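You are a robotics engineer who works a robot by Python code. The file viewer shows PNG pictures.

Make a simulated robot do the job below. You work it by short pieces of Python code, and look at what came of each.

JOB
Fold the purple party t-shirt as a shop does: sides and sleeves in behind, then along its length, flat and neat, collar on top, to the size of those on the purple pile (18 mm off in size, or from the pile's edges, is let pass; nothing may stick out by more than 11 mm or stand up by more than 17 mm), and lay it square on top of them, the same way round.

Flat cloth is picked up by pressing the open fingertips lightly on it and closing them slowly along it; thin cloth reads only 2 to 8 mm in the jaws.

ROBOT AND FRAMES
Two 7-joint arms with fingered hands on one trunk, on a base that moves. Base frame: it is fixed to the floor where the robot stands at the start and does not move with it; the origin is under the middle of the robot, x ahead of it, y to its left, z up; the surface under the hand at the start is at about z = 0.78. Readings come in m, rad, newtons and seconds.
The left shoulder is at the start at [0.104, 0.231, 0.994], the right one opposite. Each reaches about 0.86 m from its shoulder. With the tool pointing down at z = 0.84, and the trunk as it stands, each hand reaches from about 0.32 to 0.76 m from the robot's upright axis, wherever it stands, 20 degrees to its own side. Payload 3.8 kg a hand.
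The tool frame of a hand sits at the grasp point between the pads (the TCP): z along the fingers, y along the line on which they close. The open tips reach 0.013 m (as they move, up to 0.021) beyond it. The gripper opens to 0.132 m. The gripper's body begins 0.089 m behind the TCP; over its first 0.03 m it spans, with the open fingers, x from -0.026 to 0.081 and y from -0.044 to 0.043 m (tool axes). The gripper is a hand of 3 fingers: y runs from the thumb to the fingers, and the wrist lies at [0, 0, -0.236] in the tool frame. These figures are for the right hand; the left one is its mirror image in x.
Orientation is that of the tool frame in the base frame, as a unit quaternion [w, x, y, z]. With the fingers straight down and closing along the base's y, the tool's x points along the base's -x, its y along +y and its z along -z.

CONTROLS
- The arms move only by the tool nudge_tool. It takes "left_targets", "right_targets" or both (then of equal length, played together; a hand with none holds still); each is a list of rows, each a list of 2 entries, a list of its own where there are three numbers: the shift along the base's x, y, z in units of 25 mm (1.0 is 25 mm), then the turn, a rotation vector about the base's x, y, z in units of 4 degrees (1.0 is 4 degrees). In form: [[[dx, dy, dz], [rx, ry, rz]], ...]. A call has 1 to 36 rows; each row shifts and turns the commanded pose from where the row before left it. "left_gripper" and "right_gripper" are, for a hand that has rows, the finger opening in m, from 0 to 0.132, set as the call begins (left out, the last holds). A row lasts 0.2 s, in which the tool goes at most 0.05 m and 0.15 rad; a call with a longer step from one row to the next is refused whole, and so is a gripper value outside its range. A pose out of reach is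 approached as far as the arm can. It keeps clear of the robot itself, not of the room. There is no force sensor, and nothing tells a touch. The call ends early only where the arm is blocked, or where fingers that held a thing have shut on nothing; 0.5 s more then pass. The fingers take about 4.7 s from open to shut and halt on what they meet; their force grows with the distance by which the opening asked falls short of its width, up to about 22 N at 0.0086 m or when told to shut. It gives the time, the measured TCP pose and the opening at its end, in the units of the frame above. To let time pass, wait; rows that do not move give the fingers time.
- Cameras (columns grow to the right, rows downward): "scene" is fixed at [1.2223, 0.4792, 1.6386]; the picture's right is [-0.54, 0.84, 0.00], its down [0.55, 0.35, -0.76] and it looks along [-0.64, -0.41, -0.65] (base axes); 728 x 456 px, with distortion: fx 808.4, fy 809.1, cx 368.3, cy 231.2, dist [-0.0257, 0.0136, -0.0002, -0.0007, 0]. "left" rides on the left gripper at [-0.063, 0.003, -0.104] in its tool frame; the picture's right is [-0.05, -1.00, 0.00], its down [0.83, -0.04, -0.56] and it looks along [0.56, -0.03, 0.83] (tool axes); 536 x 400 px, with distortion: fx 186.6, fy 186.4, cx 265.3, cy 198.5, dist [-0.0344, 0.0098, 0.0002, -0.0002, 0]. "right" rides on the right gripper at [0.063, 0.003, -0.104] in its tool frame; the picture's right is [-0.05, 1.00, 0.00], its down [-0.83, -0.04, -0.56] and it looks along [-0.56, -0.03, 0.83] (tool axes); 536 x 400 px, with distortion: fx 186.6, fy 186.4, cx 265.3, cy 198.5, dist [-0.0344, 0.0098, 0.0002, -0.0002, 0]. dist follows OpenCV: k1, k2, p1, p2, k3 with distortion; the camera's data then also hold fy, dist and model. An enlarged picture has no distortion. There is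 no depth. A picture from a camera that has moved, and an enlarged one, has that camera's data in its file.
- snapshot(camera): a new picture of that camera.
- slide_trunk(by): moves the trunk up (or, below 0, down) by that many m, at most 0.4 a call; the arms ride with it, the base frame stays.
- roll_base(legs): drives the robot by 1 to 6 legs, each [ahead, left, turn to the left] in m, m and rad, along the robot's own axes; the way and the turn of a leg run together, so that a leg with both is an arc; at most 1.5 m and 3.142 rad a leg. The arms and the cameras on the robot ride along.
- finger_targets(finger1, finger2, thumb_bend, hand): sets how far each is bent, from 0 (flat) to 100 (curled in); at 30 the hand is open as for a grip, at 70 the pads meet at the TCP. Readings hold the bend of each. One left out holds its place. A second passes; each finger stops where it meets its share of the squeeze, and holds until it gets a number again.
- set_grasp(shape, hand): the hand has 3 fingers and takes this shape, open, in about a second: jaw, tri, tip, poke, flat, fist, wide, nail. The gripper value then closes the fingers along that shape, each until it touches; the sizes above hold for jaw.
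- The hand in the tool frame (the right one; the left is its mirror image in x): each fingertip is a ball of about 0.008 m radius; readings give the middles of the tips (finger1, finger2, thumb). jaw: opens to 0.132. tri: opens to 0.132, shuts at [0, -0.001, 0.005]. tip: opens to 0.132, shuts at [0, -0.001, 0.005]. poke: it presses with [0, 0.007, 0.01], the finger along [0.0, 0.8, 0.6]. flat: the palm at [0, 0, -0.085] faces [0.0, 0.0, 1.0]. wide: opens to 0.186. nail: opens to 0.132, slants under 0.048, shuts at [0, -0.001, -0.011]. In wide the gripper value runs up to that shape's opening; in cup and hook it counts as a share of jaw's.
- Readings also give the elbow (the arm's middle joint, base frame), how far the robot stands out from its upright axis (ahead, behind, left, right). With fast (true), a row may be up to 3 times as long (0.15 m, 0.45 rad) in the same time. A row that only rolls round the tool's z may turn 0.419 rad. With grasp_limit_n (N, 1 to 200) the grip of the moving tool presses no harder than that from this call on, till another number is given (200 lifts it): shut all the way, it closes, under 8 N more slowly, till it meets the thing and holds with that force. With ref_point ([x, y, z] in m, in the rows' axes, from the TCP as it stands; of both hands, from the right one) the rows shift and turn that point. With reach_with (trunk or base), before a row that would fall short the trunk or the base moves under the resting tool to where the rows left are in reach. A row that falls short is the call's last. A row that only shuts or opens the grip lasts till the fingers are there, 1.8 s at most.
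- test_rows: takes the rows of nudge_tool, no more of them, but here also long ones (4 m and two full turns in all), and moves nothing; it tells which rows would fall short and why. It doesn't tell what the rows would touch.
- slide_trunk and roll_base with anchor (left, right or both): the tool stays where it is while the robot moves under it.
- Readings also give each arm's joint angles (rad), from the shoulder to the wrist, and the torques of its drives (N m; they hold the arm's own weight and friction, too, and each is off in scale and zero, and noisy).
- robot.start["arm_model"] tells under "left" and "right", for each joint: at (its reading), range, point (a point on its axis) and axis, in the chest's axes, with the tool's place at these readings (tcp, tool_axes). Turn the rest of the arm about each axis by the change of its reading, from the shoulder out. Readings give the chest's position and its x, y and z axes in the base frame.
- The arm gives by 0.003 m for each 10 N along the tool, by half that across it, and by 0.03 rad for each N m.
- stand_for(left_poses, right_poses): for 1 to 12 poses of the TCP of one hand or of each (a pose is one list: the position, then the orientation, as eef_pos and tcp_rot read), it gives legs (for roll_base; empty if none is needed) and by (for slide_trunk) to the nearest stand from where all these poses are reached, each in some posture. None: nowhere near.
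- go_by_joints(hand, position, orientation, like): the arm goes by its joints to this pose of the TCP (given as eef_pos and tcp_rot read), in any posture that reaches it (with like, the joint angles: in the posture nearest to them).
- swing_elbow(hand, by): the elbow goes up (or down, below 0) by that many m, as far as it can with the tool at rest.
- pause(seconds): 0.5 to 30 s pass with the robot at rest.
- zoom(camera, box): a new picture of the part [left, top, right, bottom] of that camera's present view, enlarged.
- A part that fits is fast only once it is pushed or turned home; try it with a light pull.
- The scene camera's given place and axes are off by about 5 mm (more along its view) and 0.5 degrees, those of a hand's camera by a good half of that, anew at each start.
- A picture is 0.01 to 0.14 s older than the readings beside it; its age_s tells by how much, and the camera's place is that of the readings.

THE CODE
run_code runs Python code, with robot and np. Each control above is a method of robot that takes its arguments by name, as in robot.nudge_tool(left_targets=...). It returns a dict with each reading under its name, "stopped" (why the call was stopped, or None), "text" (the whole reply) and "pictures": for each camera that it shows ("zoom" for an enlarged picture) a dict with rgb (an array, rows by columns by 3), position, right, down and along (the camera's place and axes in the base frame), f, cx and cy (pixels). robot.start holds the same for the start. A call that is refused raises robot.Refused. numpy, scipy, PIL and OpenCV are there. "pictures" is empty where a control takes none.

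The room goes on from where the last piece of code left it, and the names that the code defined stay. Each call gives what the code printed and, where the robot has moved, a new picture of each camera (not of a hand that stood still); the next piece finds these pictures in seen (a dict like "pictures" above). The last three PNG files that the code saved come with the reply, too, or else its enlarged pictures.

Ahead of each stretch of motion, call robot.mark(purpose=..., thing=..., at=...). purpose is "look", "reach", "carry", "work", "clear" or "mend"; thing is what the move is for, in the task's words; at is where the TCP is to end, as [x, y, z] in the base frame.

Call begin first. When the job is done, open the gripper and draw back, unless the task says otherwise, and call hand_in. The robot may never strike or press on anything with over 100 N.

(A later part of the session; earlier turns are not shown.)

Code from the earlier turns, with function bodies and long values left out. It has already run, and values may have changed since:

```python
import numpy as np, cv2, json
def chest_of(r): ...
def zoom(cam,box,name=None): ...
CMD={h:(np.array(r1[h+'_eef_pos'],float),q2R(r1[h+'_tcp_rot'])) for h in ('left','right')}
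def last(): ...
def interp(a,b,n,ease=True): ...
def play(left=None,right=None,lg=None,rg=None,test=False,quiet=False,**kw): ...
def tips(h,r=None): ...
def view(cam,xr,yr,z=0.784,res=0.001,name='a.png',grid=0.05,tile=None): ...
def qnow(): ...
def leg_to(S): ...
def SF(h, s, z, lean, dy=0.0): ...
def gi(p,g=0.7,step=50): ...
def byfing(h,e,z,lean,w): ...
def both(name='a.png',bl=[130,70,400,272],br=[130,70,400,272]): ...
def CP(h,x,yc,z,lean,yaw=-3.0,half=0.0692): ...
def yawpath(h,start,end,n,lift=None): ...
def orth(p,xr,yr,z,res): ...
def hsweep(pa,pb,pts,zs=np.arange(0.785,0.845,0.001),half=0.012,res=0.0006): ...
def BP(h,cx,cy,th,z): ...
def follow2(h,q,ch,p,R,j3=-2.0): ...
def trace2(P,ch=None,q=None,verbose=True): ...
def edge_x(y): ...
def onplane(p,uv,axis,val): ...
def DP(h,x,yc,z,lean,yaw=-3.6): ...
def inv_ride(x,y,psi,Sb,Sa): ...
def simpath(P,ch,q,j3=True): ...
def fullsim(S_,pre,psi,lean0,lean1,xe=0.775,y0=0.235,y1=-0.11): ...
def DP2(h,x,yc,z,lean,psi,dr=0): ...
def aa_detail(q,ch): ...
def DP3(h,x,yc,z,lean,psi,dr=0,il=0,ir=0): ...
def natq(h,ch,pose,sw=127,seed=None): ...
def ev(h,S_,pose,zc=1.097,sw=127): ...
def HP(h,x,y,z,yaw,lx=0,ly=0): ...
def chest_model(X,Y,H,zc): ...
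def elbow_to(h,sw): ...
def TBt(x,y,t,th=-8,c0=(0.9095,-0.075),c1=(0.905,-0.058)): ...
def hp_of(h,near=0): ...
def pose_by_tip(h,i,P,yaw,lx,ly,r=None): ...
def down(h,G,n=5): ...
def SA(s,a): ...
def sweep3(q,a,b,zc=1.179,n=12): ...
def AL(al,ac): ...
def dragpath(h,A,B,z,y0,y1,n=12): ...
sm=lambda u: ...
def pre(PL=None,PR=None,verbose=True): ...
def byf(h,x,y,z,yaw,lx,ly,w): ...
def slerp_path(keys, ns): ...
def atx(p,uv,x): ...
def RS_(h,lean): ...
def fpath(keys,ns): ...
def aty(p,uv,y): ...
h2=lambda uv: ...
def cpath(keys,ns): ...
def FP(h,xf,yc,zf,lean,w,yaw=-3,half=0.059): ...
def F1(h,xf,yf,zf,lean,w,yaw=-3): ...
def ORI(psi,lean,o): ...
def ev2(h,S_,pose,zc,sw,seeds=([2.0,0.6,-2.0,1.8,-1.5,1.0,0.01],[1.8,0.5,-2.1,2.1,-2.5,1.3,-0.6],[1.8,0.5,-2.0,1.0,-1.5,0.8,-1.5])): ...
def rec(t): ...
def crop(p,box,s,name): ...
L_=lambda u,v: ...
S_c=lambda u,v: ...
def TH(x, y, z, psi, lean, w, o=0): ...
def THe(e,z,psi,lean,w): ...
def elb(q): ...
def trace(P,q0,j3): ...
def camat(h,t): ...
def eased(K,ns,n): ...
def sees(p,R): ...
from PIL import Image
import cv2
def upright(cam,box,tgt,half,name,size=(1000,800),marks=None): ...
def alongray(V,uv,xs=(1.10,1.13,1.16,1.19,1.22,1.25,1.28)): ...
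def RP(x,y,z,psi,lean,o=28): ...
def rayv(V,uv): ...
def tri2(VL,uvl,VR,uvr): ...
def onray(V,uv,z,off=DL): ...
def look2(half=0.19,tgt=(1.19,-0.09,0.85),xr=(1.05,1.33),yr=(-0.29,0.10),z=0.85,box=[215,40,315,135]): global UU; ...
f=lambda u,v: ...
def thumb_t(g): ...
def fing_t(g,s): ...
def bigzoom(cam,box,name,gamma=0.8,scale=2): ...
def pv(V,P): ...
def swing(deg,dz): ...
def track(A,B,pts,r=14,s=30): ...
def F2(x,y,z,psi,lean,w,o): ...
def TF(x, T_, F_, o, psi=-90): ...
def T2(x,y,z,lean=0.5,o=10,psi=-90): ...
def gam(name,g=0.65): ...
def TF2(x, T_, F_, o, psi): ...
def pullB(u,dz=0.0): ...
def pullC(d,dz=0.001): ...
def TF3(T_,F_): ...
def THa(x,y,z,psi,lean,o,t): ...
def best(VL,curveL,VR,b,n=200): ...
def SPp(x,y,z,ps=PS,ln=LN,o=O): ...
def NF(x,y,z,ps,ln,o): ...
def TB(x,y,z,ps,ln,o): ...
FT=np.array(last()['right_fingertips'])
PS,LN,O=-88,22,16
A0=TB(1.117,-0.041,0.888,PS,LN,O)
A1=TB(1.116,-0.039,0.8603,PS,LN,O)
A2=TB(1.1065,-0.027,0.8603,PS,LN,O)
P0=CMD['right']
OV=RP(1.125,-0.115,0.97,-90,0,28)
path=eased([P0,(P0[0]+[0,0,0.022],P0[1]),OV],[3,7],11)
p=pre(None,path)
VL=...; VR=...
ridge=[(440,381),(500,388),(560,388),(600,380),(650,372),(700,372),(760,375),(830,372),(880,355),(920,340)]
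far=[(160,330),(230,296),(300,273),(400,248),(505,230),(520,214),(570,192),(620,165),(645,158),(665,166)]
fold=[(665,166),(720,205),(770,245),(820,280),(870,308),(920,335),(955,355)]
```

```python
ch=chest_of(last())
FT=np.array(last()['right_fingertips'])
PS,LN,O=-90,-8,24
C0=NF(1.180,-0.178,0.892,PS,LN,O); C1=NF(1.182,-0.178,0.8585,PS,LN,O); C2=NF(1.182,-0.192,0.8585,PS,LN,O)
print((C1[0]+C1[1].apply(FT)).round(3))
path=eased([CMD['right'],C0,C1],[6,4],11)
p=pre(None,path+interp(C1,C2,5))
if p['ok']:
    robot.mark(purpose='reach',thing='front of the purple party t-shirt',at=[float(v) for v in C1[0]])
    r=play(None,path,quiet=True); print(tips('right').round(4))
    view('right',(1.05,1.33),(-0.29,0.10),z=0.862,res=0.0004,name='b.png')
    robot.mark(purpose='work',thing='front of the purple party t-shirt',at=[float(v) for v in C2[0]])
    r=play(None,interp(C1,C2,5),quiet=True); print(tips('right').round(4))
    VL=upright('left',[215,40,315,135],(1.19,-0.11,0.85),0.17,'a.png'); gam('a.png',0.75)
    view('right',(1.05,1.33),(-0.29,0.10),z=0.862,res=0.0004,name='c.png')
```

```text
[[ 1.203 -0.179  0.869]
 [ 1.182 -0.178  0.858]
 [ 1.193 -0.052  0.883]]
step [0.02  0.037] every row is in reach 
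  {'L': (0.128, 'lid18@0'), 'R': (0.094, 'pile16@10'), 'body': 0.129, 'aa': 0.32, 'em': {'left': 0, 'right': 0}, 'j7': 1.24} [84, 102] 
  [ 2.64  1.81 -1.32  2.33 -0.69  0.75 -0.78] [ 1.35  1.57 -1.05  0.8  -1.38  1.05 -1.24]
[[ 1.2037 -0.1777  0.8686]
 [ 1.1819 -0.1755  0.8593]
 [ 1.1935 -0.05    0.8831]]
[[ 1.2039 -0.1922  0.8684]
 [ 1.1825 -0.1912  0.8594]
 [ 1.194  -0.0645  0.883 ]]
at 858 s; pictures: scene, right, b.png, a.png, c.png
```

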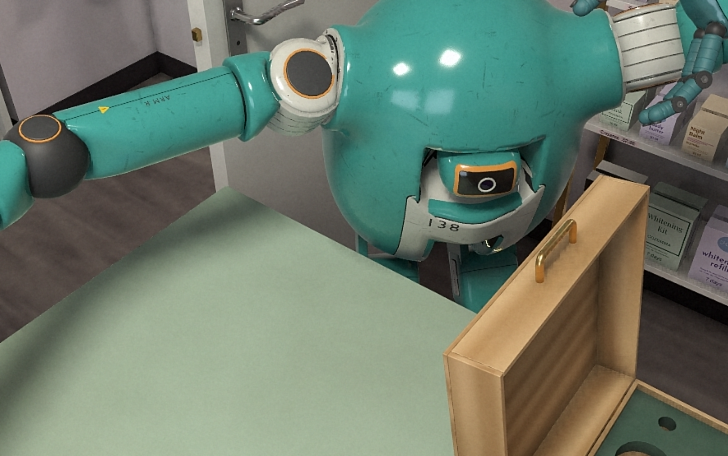

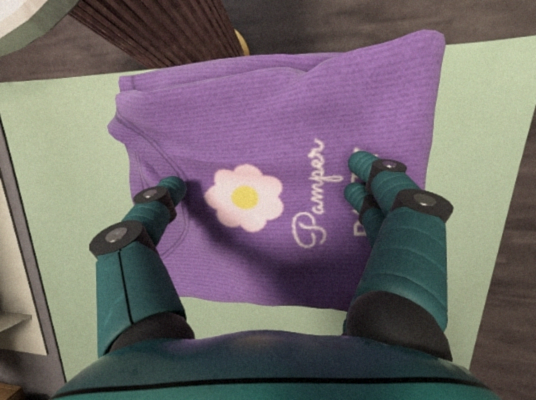

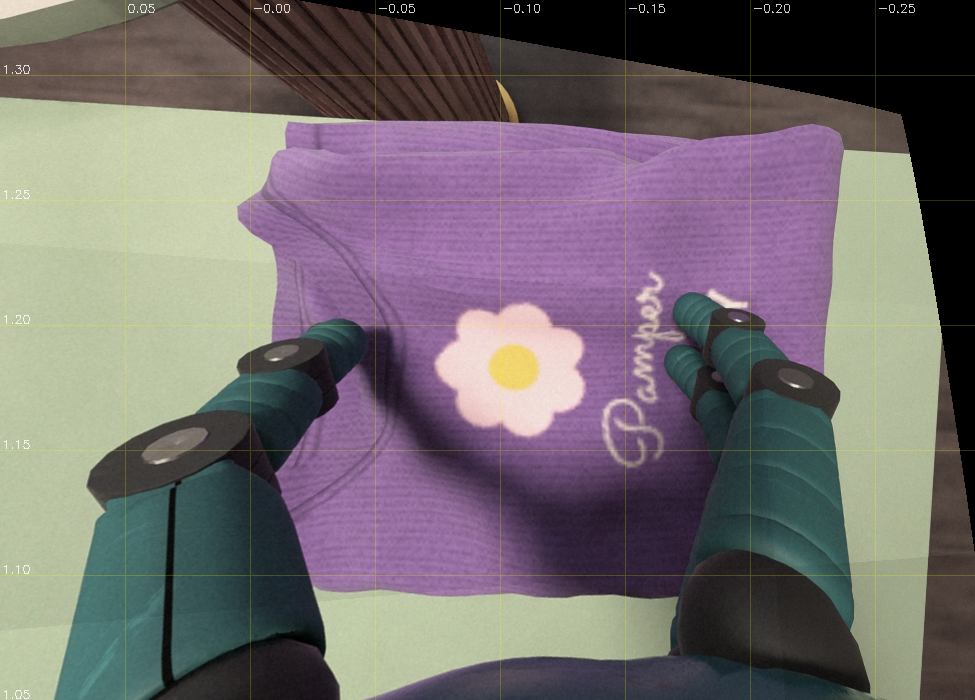

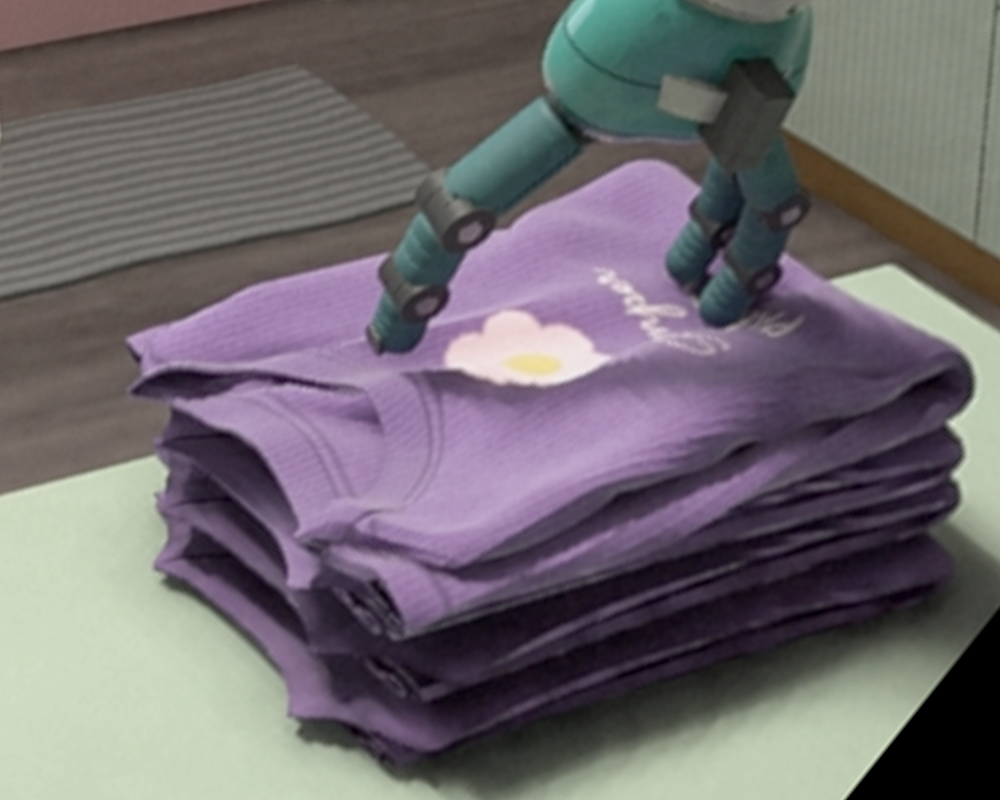

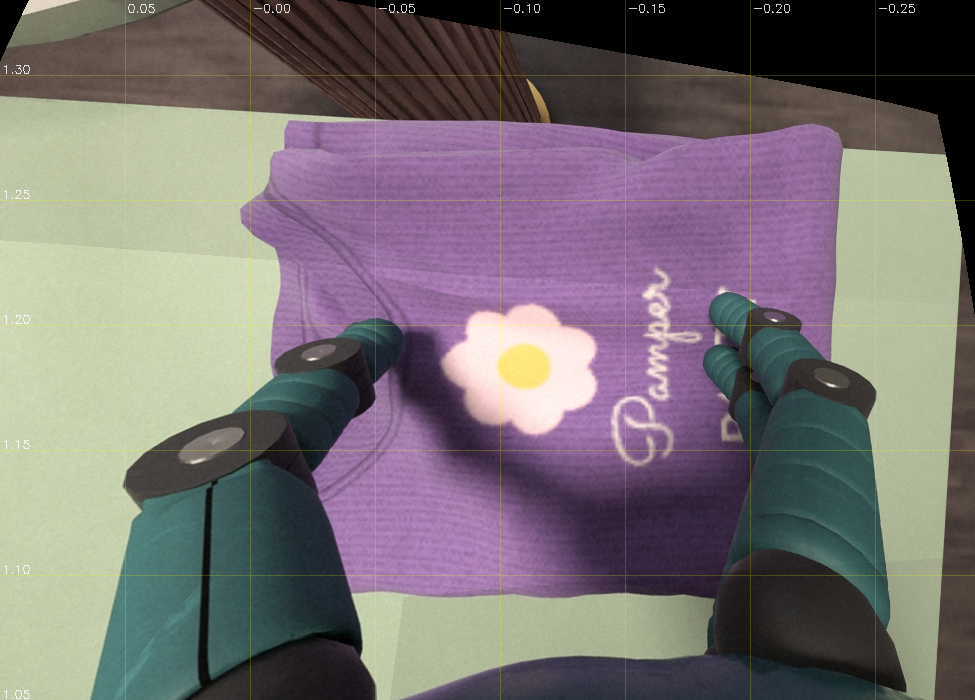

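```python
ch=chest_of(last())
C3=NF(1.182,-0.193,0.8560,PS,LN-1,O); C4=NF(1.182,-0.202,0.8560,PS,LN-1,O)
path=interp(CMD['right'],C3,2)+interp(C3,C4,4)
p=pre(None,path)
if p['ok']:
    robot.mark(purpose='work',thing='front of the purple party t-shirt',at=[float(v) for v in C4[0]])
    r=play(None,path,quiet=True); print(tips('right').round(4))
    VL=upright('left',[215,40,315,135],(1.19,-0.11,0.85),0.17,'a.png'); gam('a.png',0.75)
    view('right',(1.05,1.33),(-0.29,0.10),z=0.862,res=0.0004,name='c.png')
```

```text
step [0.003 0.009] every row is in reach 
  {'L': (0.128, 'lid18@0'), 'R': (0.092, 'pile16@1'), 'body': 0.129, 'aa': 0.321, 'em': {'left': 0, 'right': 0}, 'j7': 1.28} [84, 102] 
  [ 2.64  1.81 -1.32  2.33 -0.69  0.75 -0.78] [ 1.31  1.58 -1.01  0.78 -1.34  1.04 -1.28]
[[ 1.2035 -0.2018  0.8665]
 [ 1.1822 -0.1991  0.8577]
 [ 1.1933 -0.0743  0.8822]]
at 860 s; pictures: scene, right, a.png, c.png
```

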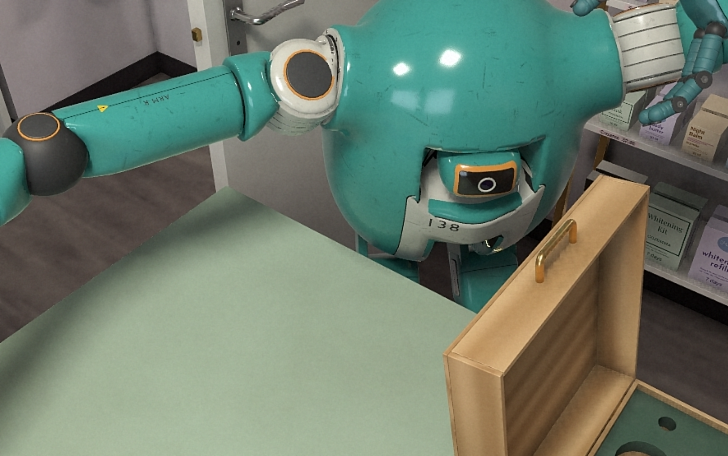

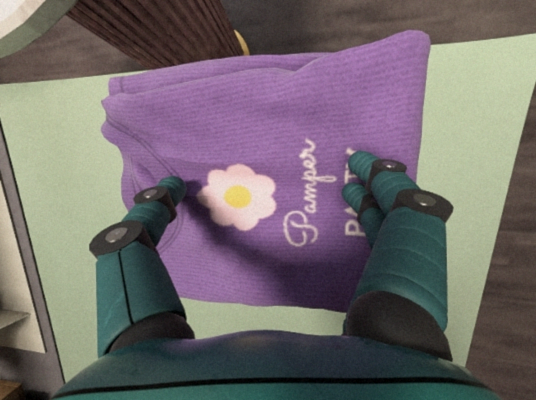

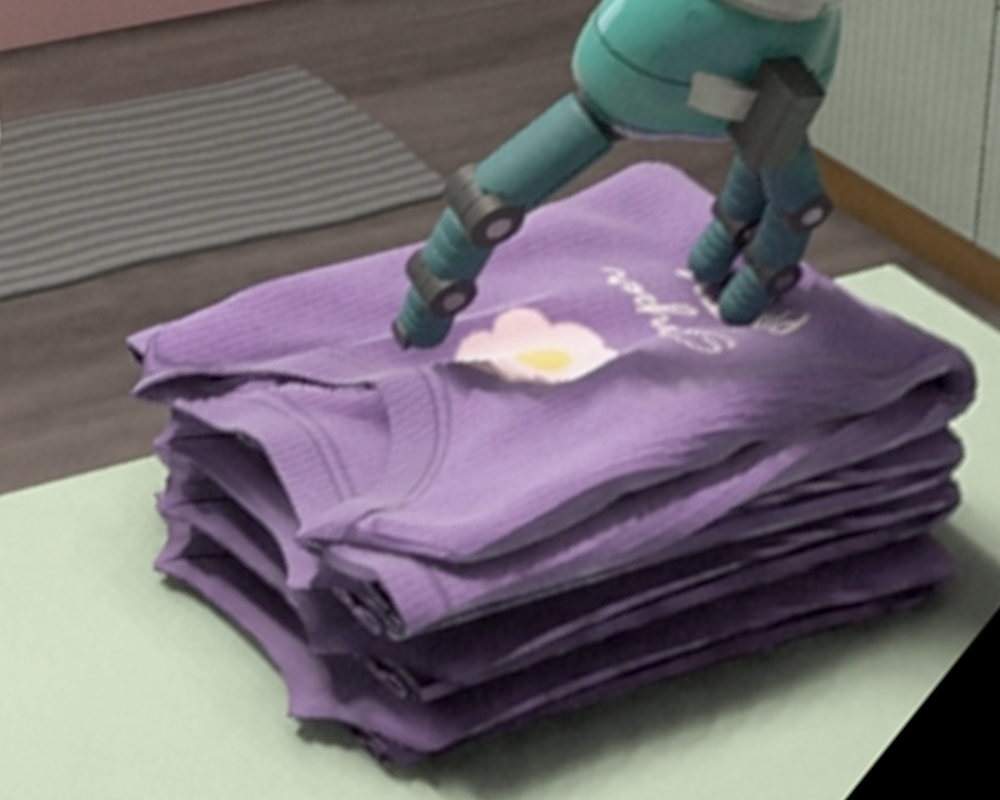

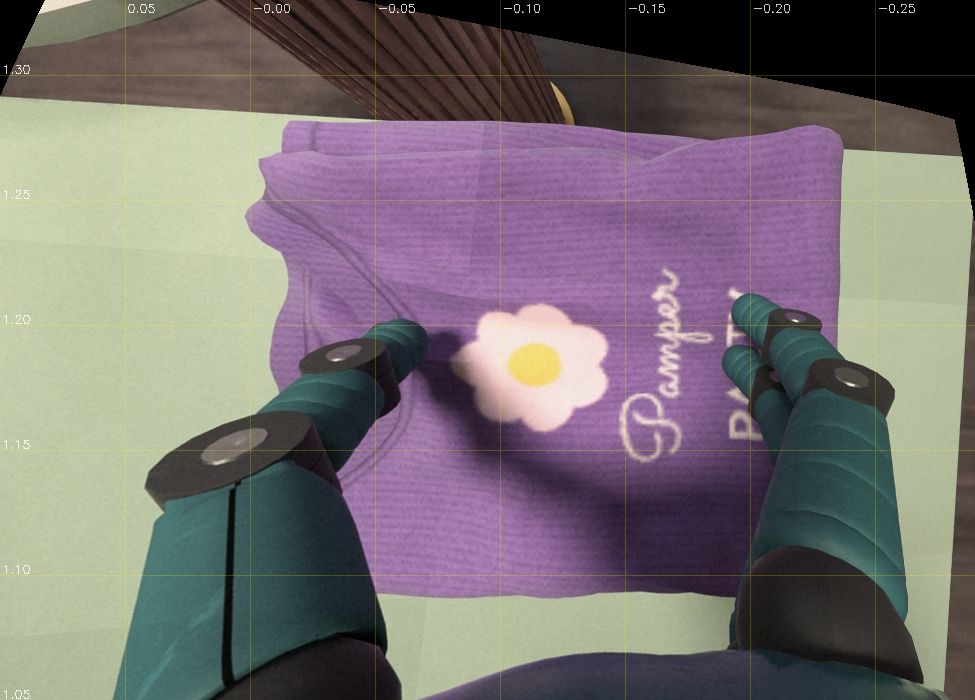

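```python
def tiles(cam='right',boxes=([60,0,300,200],[236,0,476,200],[60,140,300,340],[236,140,476,340])):
    return [zoom(cam,b) for b in boxes]
ch=chest_of(last())
P0=CMD['right']
W1=RP(1.165,-0.125,0.955,-90,-4,30)
path=eased([P0,(P0[0]+[0,0,0.025],P0[1]),W1],[4,5],9)
p=pre(None,path)
if p['ok']:
    robot.mark(purpose='clear',thing='front of the purple party t-shirt',at=[float(v) for v in W1[0]])
    r=play(None,path,quiet=True); print(tips('right').round(4))
    TA=tiles(boxes=([140,40,290,180],[270,40,420,180],[140,160,290,300],[270,160,420,300]))
    VL=upright('left',[215,40,315,135],(1.19,-0.11,0.85),0.17,'a.png'); gam('a.png',0.75)
    VR=bigzoom('right',[130,60,420,290],'b.png',gamma=0.8,scale=2)
    view('right',(1.05,1.33),(-0.29,0.10),z=0.862,res=0.0004,name='c.png')
```

```text
step [0.017 0.04 ] every row is in reach 
  {'L': (0.128, 'lid18@0'), 'R': (0.093, 'pile16@0'), 'body': 0.129, 'aa': 0.32, 'em': {'left': 0, 'right': 0}, 'j7': 1.28} [84, 102] 
  [ 2.64  1.81 -1.32  2.33 -0.69  0.75 -0.78] [ 1.38  1.78 -1.02  1.17 -1.55  1.07 -0.98]
[[ 1.1783 -0.1877  0.9511]
 [ 1.158  -0.1856  0.9399]
 [ 1.1682 -0.0592  0.9553]]
at 863 s; pictures: scene, right, a.png, b.png, c.png
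```

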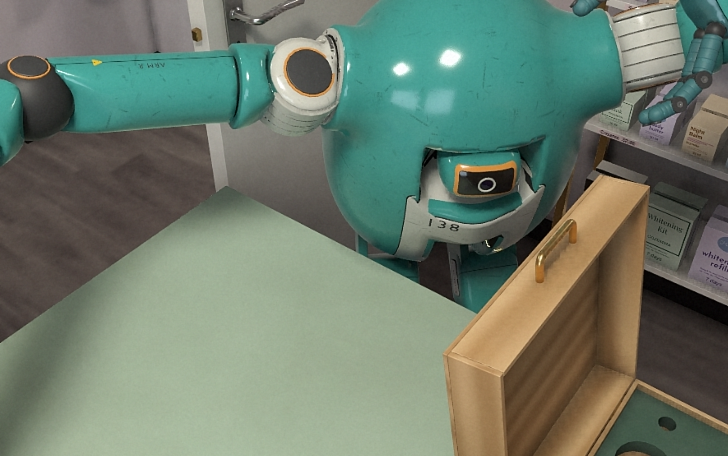

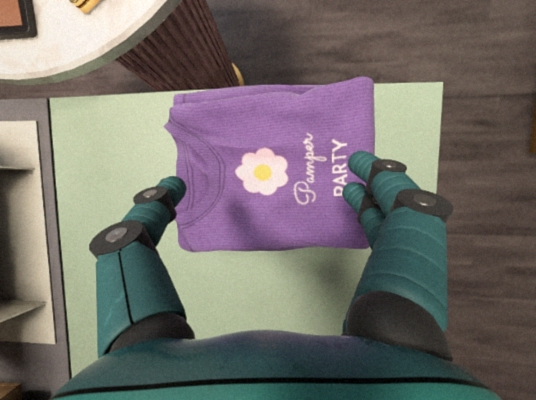

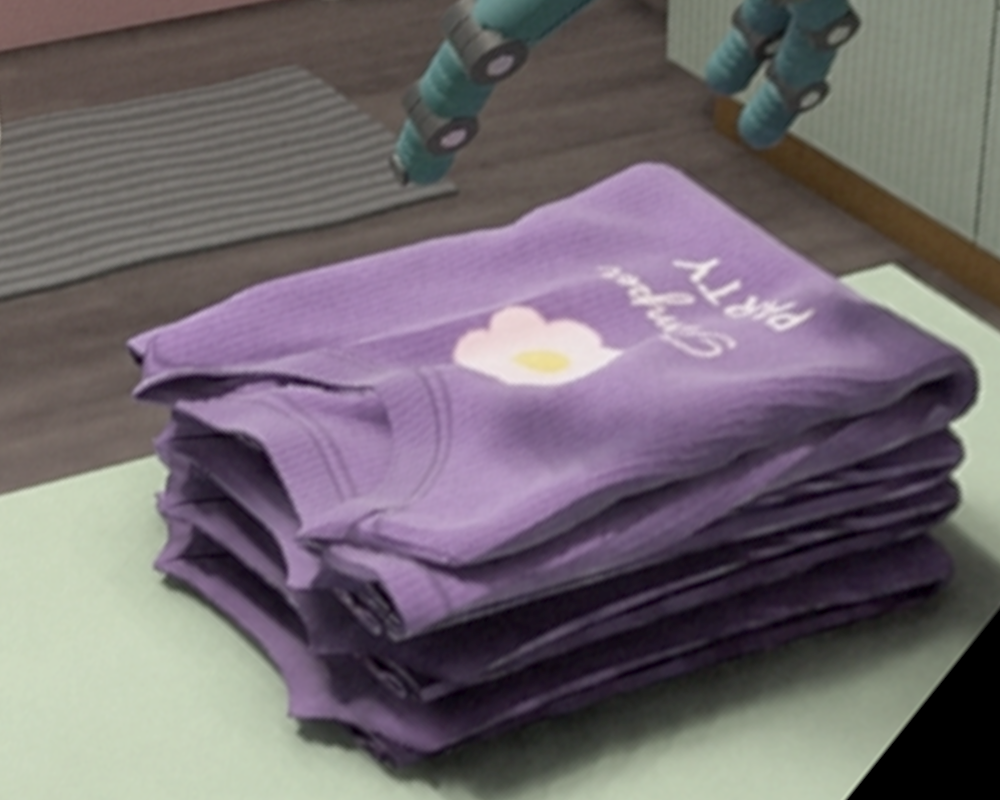

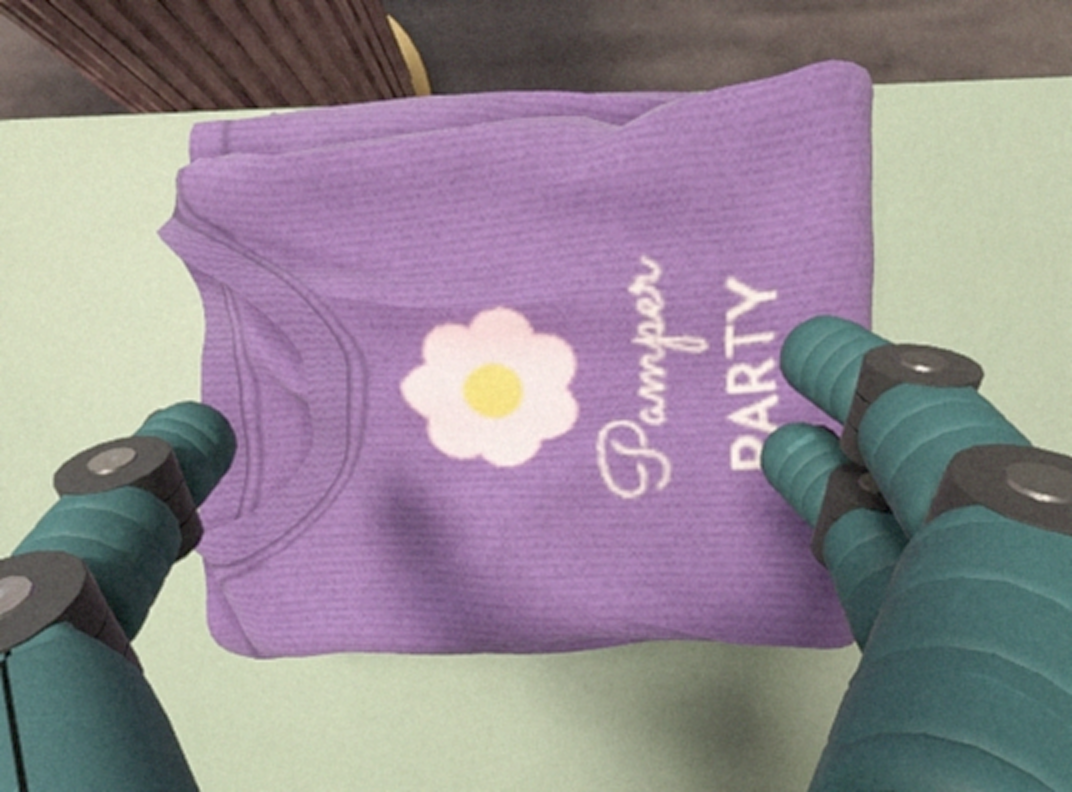

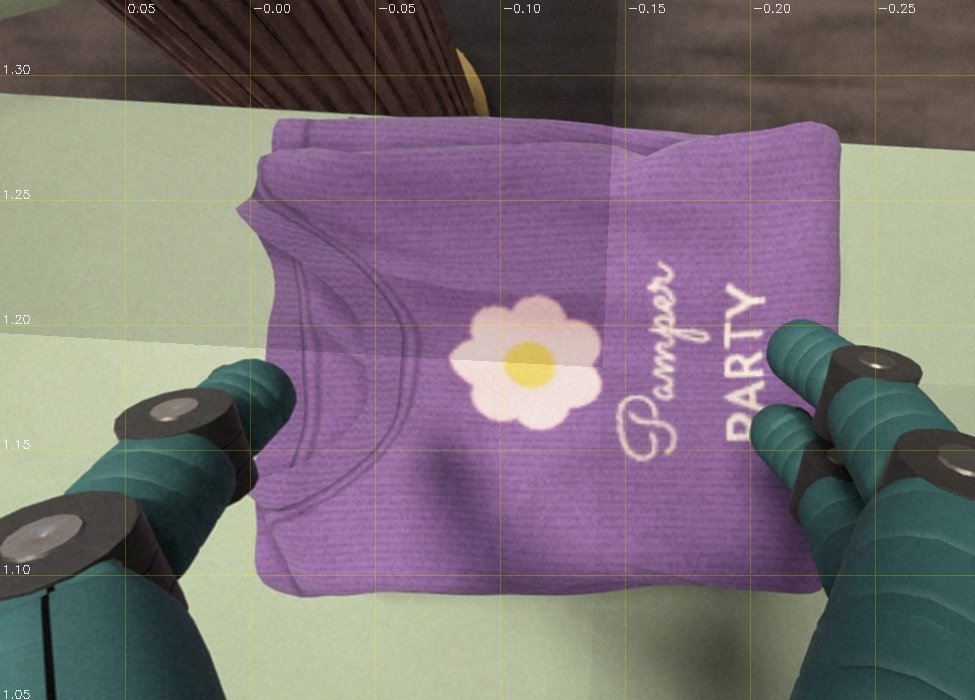

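```python
ch=chest_of(last())
W2=RP(1.228,-0.135,0.938,-90,-6,36)
path=interp(CMD['right'],W2,6)
p=pre(None,path)
if p['ok']:
    robot.mark(purpose='reach',thing='far fold corner of the purple party t-shirt',at=[float(v) for v in W2[0]])
    r=play(None,path,quiet=True); print(tips('right').round(4))
    TB_=tiles(boxes=([110,100,270,240],[250,100,410,240],[110,210,270,350],[250,210,410,350]))
    print([t['position'] for t in (TA[0],TB_[0])], TA[0]['rgb'].shape)
def prep(T):
    out=[]
    for Z in T:
        im=Z['rgb'].astype('float32'); g=np.log(im.mean(2)+5)
        ok=(im[...,2]>im[...,1]*1.02)&(im[...,0]>im[...,1]*1.0)|(im.min(2)>200)
        out.append((Z,g,ok.astype('float32')))
    return out
def ortho(TT_,X,Y,Zs):
    G=np.zeros(X.shape,'float32'); Wt=np.zeros(X.shape,'float32'); M=np.zeros(X.shape,'float32')
    for Z,g,ok in TT_:
        D=np.stack([X,Y,Zs+0*X],-1)-np.array(Z['position']); z=D@np.array(Z['along'])
        u=(Z['cx']+Z['f']*(D@np.array(Z['right']))/z).astype('float32'); v=(Z['cy']+Z['f']*(D@np.array(Z['down']))/z).astype('float32')
        H,W=g.shape; w=np.clip(np.minimum(np.minimum(u,W-1-u),np.minimum(v,H-1-v)),0,None)
        sel=w>Wt; a=cv2.remap(g,u,v,cv2.INTER_LINEAR); m=cv2.remap(ok,u,v,cv2.INTER_LINEAR)
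        G[sel]=a[sel]; M[sel]=m[sel]; Wt[sel]=w[sel]
    return G,M
def hmap(TA,TB,name='b.png',res=0.0004,sig=11):
    A_=prep(TA); B_=prep(TB)
    xs=np.arange(1.30,1.075,-res); ys=np.arange(0.025,-0.255,-res); Y,X=np.meshgrid(ys,xs)
    zs=np.arange(0.846,0.8921,0.0005); S=[]
    for z in zs:
        a,ma=ortho(A_,X,Y,z); b,mb=ortho(B_,X,Y,z); m=((ma>0.9)&(mb>0.9)).astype('float32'); m=cv2.erode(m,np.ones((7,7)))
        hp=lambda g: np.clip(cv2.GaussianBlur(g,(0,0),0.9)-cv2.GaussianBlur(g,(0,0),5),-0.05,0.05)*m
        a=hp(a); b=hp(b); bl=lambda q: cv2.GaussianBlur(q,(0,0),sig)
        S.append(np.where(bl(m)>0.35,bl(a*b)/np.sqrt(bl(a*a)*bl(b*b)+1e-12),0)[::2,::2])
    S=np.array(S); k=S.argmax(0); Hh=zs[k]; C=S.max(0)
    col=cv2.applyColorMap(np.clip((Hh-0.85)/0.04*255,0,255).astype('uint8'),cv2.COLORMAP_JET)[...,::-1].copy(); col[C<0.3]=0
    col=cv2.resize(col,None,fx=3,fy=3,interpolation=cv2.INTER_NEAREST); Xs=X[::2,::2]; Ys=Y[::2,::2]
    for i in range(12,Hh.shape[0],22):
        for j in range(12,Hh.shape[1],22):
            if C[i,j]>0.3: cv2.putText(col,'%d'%round((Hh[i,j]-0.8)*1000),(3*j-10,3*i+4),0,0.5,(0,0,0),1)
    for x in np.arange(1.10,1.30,0.05): cv2.putText(col,'%.2f'%x,(0,int((1.30-x)/res*1.5)),0,0.45,(255,255,255),1)
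    for y in np.arange(0,-0.25,-0.05): cv2.putText(col,'%.2f'%y,(int((0.025-y)/res*1.5),12),0,0.45,(255,255,255),1)
    Image.fromarray(col).save(name); return Xs,Ys,Hh,C
HM=hmap(TA,TB_); print(np.percentile(HM[2][HM[3]>0.45],[5,25,50,75,90,99]))
```

```text
step [0.013 0.022] every row is in reach 
  {'L': (0.128, 'lid18@0'), 'R': (0.143, 'pile16@5'), 'body': 0.129, 'aa': 0.32, 'em': {'left': 0, 'right': 0}, 'j7': 1.16} [84, 98] 
  [ 2.64  1.81 -1.32  2.33 -0.69  0.75 -0.78] [ 1.39  1.61 -1.    0.85 -1.56  0.95 -1.16]
[[ 1.2411 -0.198   0.933 ]
 [ 1.2221 -0.1954  0.9198]
 [ 1.2312 -0.0697  0.9411]]
[array([ 1.1676, -0.1357,  1.0761]), array([ 1.2174, -0.1506,  1.0581])] (396, 536, 3)
[0.854  0.8605 0.865  0.869  0.8725 0.8755]
at 864 s; pictures: scene, right, b.png
```

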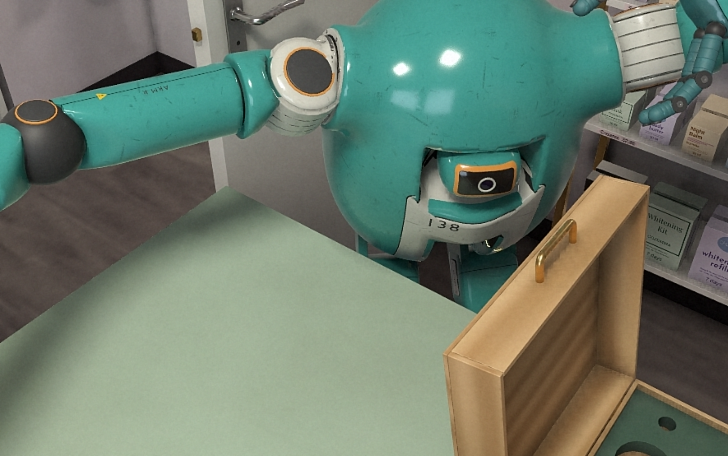

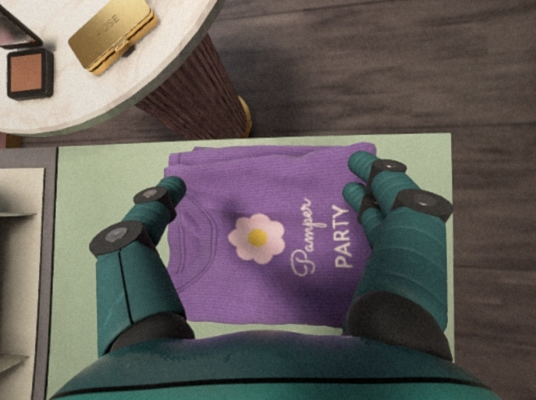

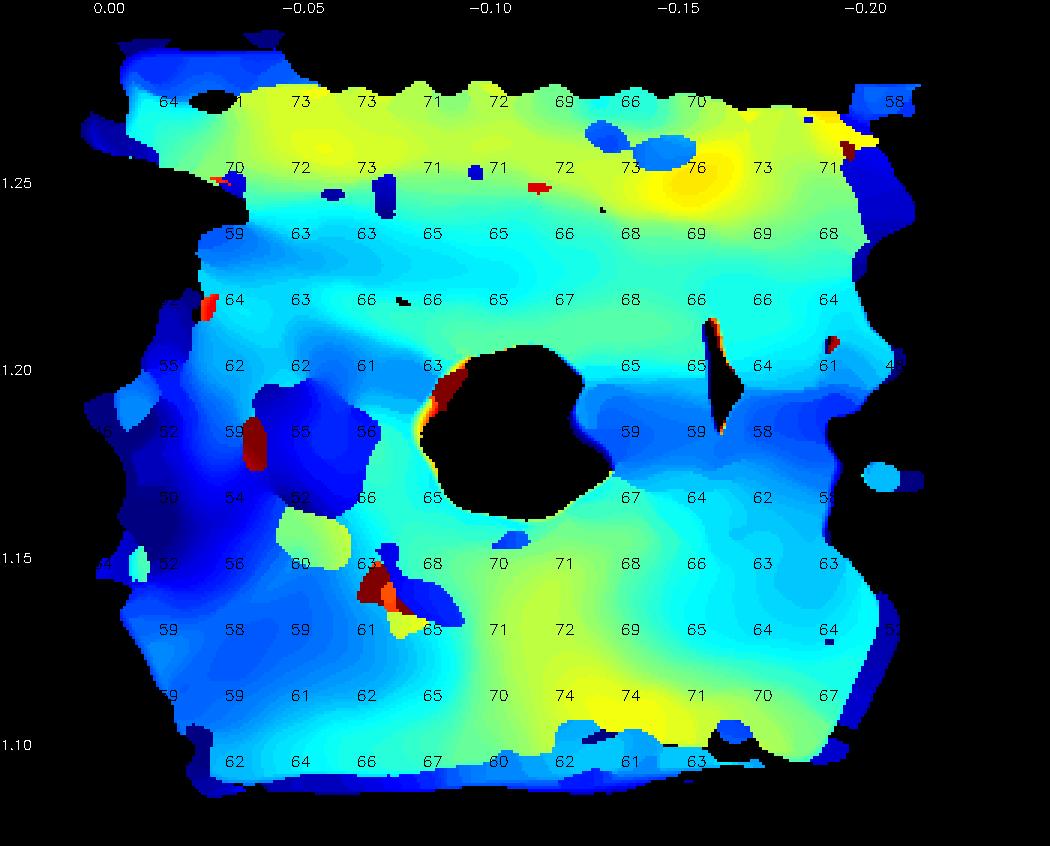

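```python
ch=chest_of(last())
FT=np.array(last()['right_fingertips'])
PS,LN,O=-87,3.2,42
B0=TB(1.250,-0.050,0.892,PS,LN,O); B1=TB(1.251,-0.050,0.8640,PS,LN,O); B2=TB(1.2575,-0.051,0.8640,PS,LN,O); B3=TB(1.2575,-0.051,0.89,PS,LN,O)
print((B1[0]+B1[1].apply(FT)).round(3))
path=eased([CMD['right'],B0,B1],[4,4],8)
p=pre(None,path+interp(B1,B2,3))
if p['ok']:
    robot.mark(purpose='work',thing='far edge of the purple party t-shirt',at=[float(v) for v in B2[0]])
    r=play(None,path+interp(B1,B2,3),quiet=True); print(tips('right').round(4))
    VL=upright('left',[215,40,315,135],(1.19,-0.11,0.85),0.17,'a.png'); gam('a.png',0.75)
    view('right',(1.15,1.35),(-0.27,0.05),z=0.858,res=0.0003,name='c.png')
```

```text
[[ 1.267 -0.177  0.878]
 [ 1.249 -0.178  0.863]
 [ 1.251 -0.05   0.864]]
step [0.017 0.076] every row is in reach 
  {'L': (0.128, 'lid18@0'), 'R': (0.07, 'pile16@10'), 'body': 0.129, 'aa': 0.32, 'em': {'left': 0, 'right': 0}, 'j7': 1.15} [84, 101] 
  [ 2.64  1.81 -1.32  2.33 -0.69  0.75 -0.78] [ 1.36  1.45 -1.08  0.76 -1.78  0.76 -1.1 ]
[[ 1.2729 -0.1766  0.8779]
 [ 1.2554 -0.1771  0.8626]
 [ 1.2572 -0.0494  0.864 ]]
at 867 s; pictures: scene, right, a.png, c.png
```

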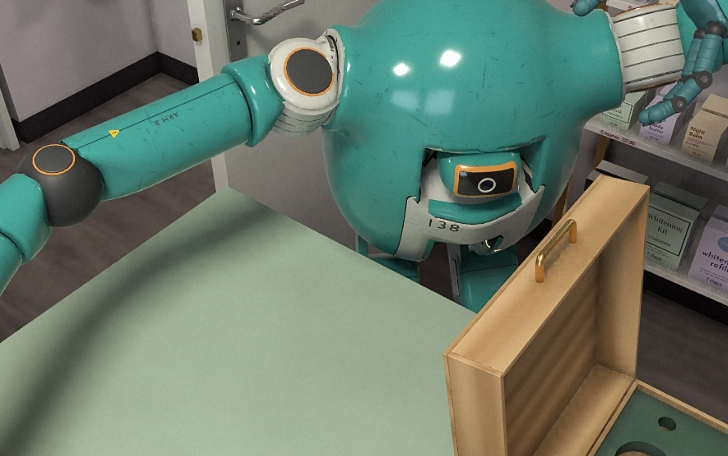

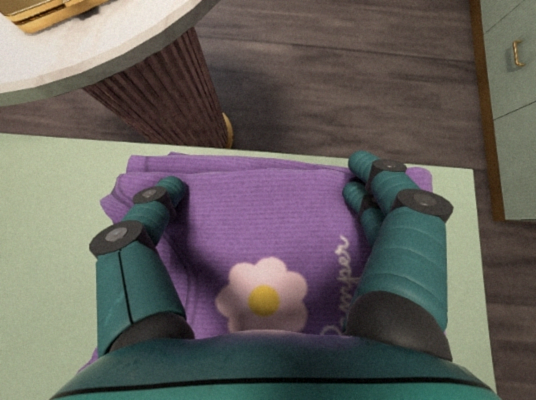

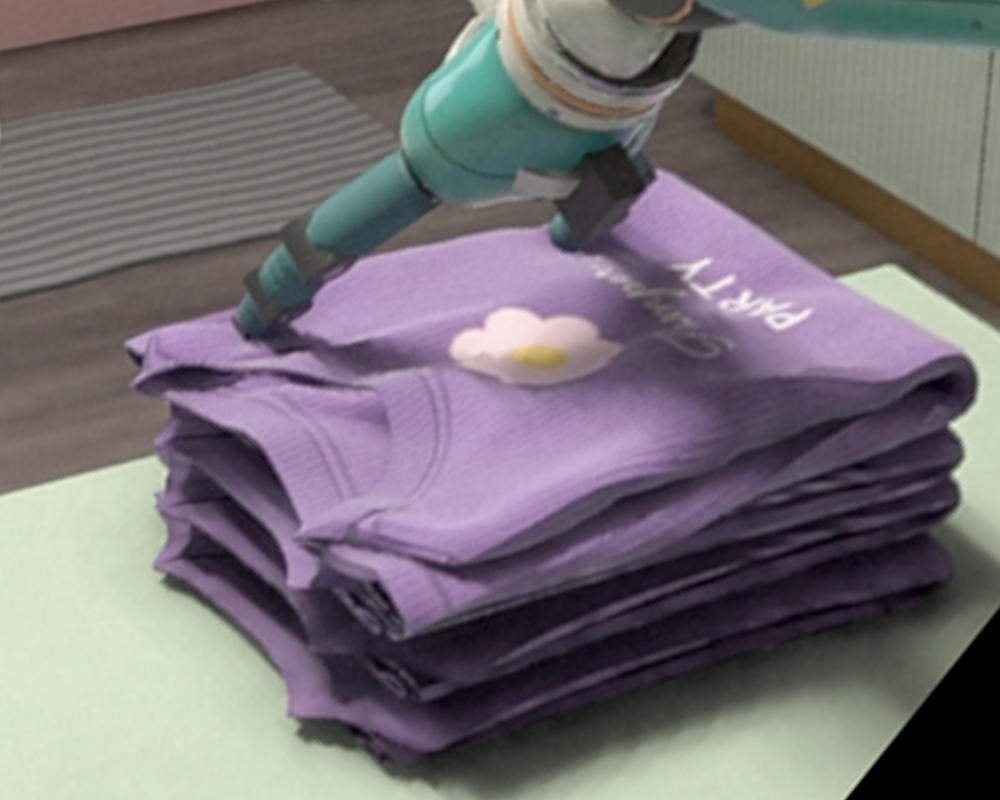

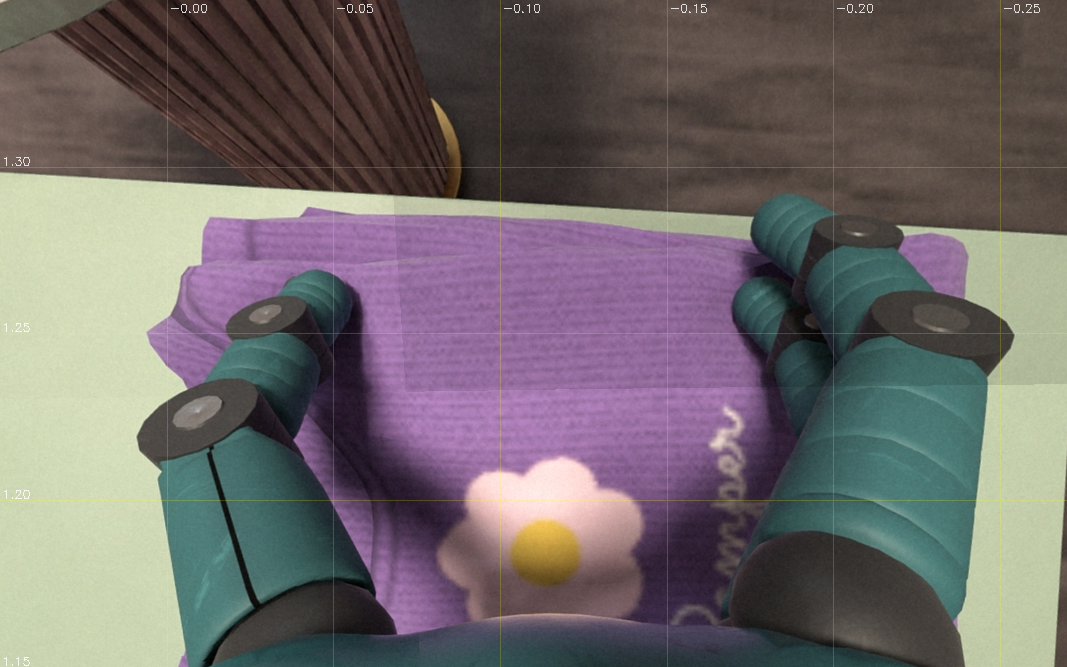

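```python
ch=chest_of(last())
B3=TB(1.263,-0.0515,0.8628,PS,LN+0.6,O+1); B4=TB(1.2625,-0.0515,0.892,PS,LN,O)
W2=RP(1.215,-0.122,0.945,-90,-2,36)
path=interp(CMD['right'],B3,3)
path2=eased([B3,B4,W2],[4,5],9)
p=pre(None,path+path2)
if p['ok']:
    robot.mark(purpose='work',thing='far edge of the purple party t-shirt',at=[float(v) for v in B3[0]])
    r=play(None,path,quiet=True); print(tips('right').round(4))
    robot.mark(purpose='clear',thing='far edge of the purple party t-shirt',at=[float(v) for v in W2[0]])
    r=play(None,path2,quiet=True)
    TA=tiles(boxes=([110,90,270,230],[250,90,410,230],[110,200,270,340],[250,200,410,340]))
    VL=upright('left',[215,40,315,135],(1.19,-0.11,0.85),0.17,'a.png'); gam('a.png',0.75)
    view('right',(1.05,1.33),(-0.29,0.10),z=0.862,res=0.0004,name='c.png')
```

```text
step [0.019 0.044] every row is in reach 
  {'L': (0.127, 'lid18@0'), 'R': (0.068, 'pile16@1'), 'body': 0.129, 'aa': 0.32, 'em': {'left': 0, 'right': 0}, 'j7': 1.17} [84, 100] 
  [ 2.64  1.81 -1.32  2.33 -0.69  0.75 -0.78] [ 1.47  1.65 -1.1   0.98 -1.65  0.98 -1.03]
[[ 1.2787 -0.1771  0.8783]
 [ 1.2614 -0.1778  0.8627]
 [ 1.2633 -0.05    0.8626]]
at 870 s; pictures: scene, right, a.png, c.png
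```

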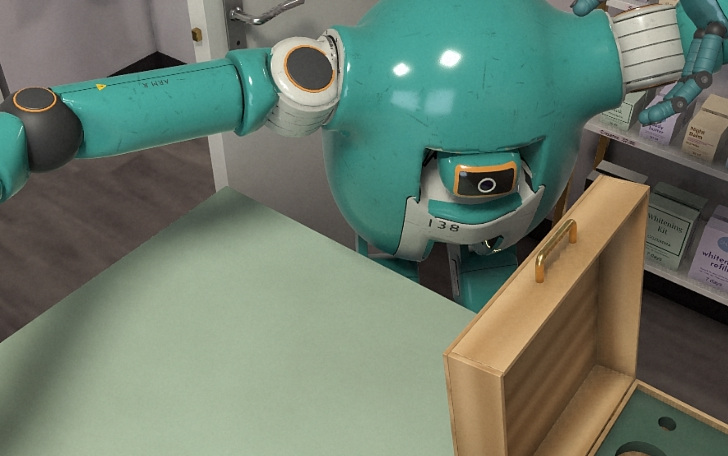

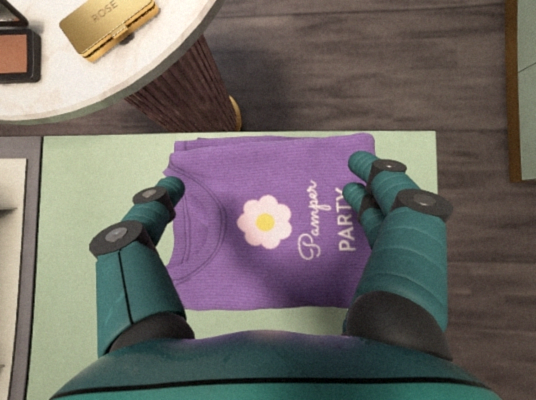

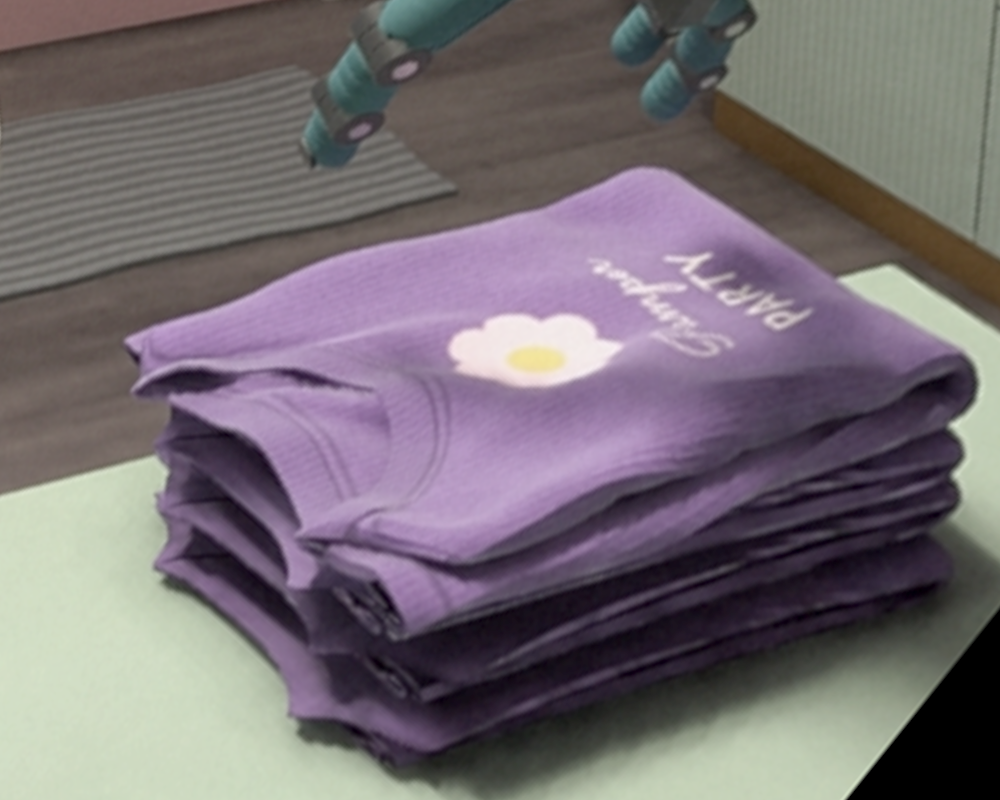

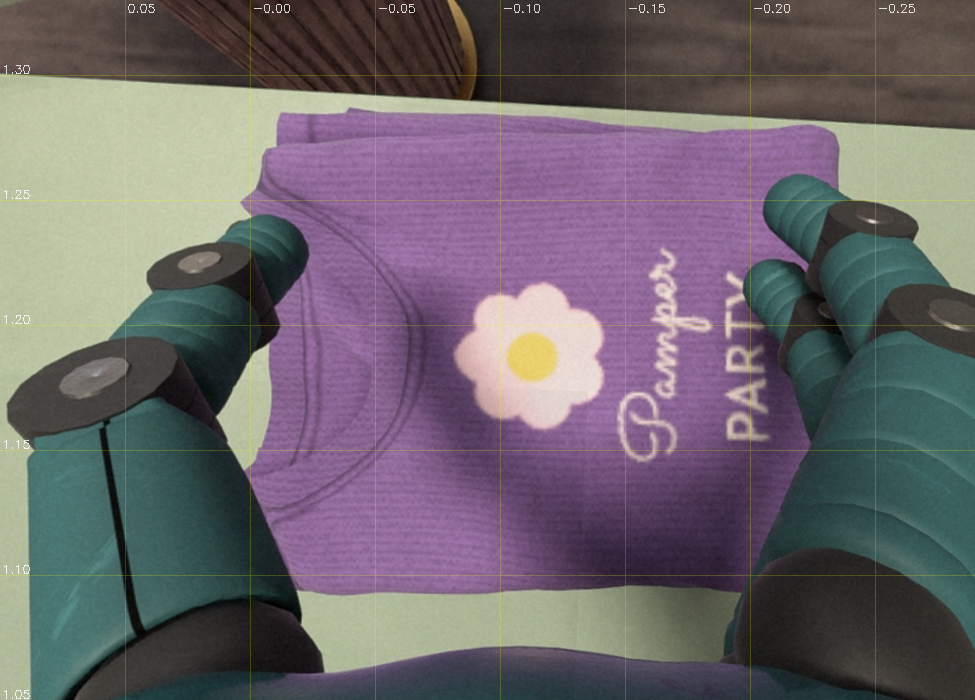

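```python
ch=chest_of(last())
W1=RP(1.135,-0.105,0.955,-90,-4,25)
path=interp(CMD['right'],W1,6)
p=pre(None,path)
if p['ok']:
    robot.mark(purpose='reach',thing='near edge of the purple party t-shirt',at=[float(v) for v in W1[0]])
    r=play(None,path,quiet=True); print(tips('right').round(4))
    TB_=tiles(boxes=([160,10,310,150],[290,10,440,150],[160,130,310,270],[290,130,440,270]))
    print([t['position'] for t in (TA[0],TB_[0])])
    HM=hmap(TA,TB_); print(np.percentile(HM[2][HM[3]>0.45],[5,25,50,75,90,99]))
    VL=upright('left',[215,40,315,135],(1.19,-0.11,0.85),0.17,'a.png'); gam('a.png',0.75)
    VR=bigzoom('right',[150,20,430,240],'c.png',gamma=0.8,scale=2)
```

```text
step [0.017 0.04 ] every row is in reach 
  {'L': (0.127, 'lid18@0'), 'R': (0.153, 'pile16@0'), 'body': 0.129, 'aa': 0.32, 'em': {'left': 0, 'right': 0}, 'j7': 1.01} [84, 101] 
  [ 2.64  1.81 -1.32  2.33 -0.69  0.75 -0.78] [ 1.46  1.8  -1.08  1.25 -1.53  1.17 -0.92]
[[ 1.1477 -0.168   0.9497]
 [ 1.1265 -0.166   0.9403]
 [ 1.1374 -0.0395  0.9555]]
[array([ 1.2035, -0.1272,  1.0659]), array([ 1.1473, -0.1165,  1.0752])]
[0.855  0.8625 0.8655 0.8685 0.872  0.875 ]
at 872 s; pictures: scene, right, b.png, a.png, c.png
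```

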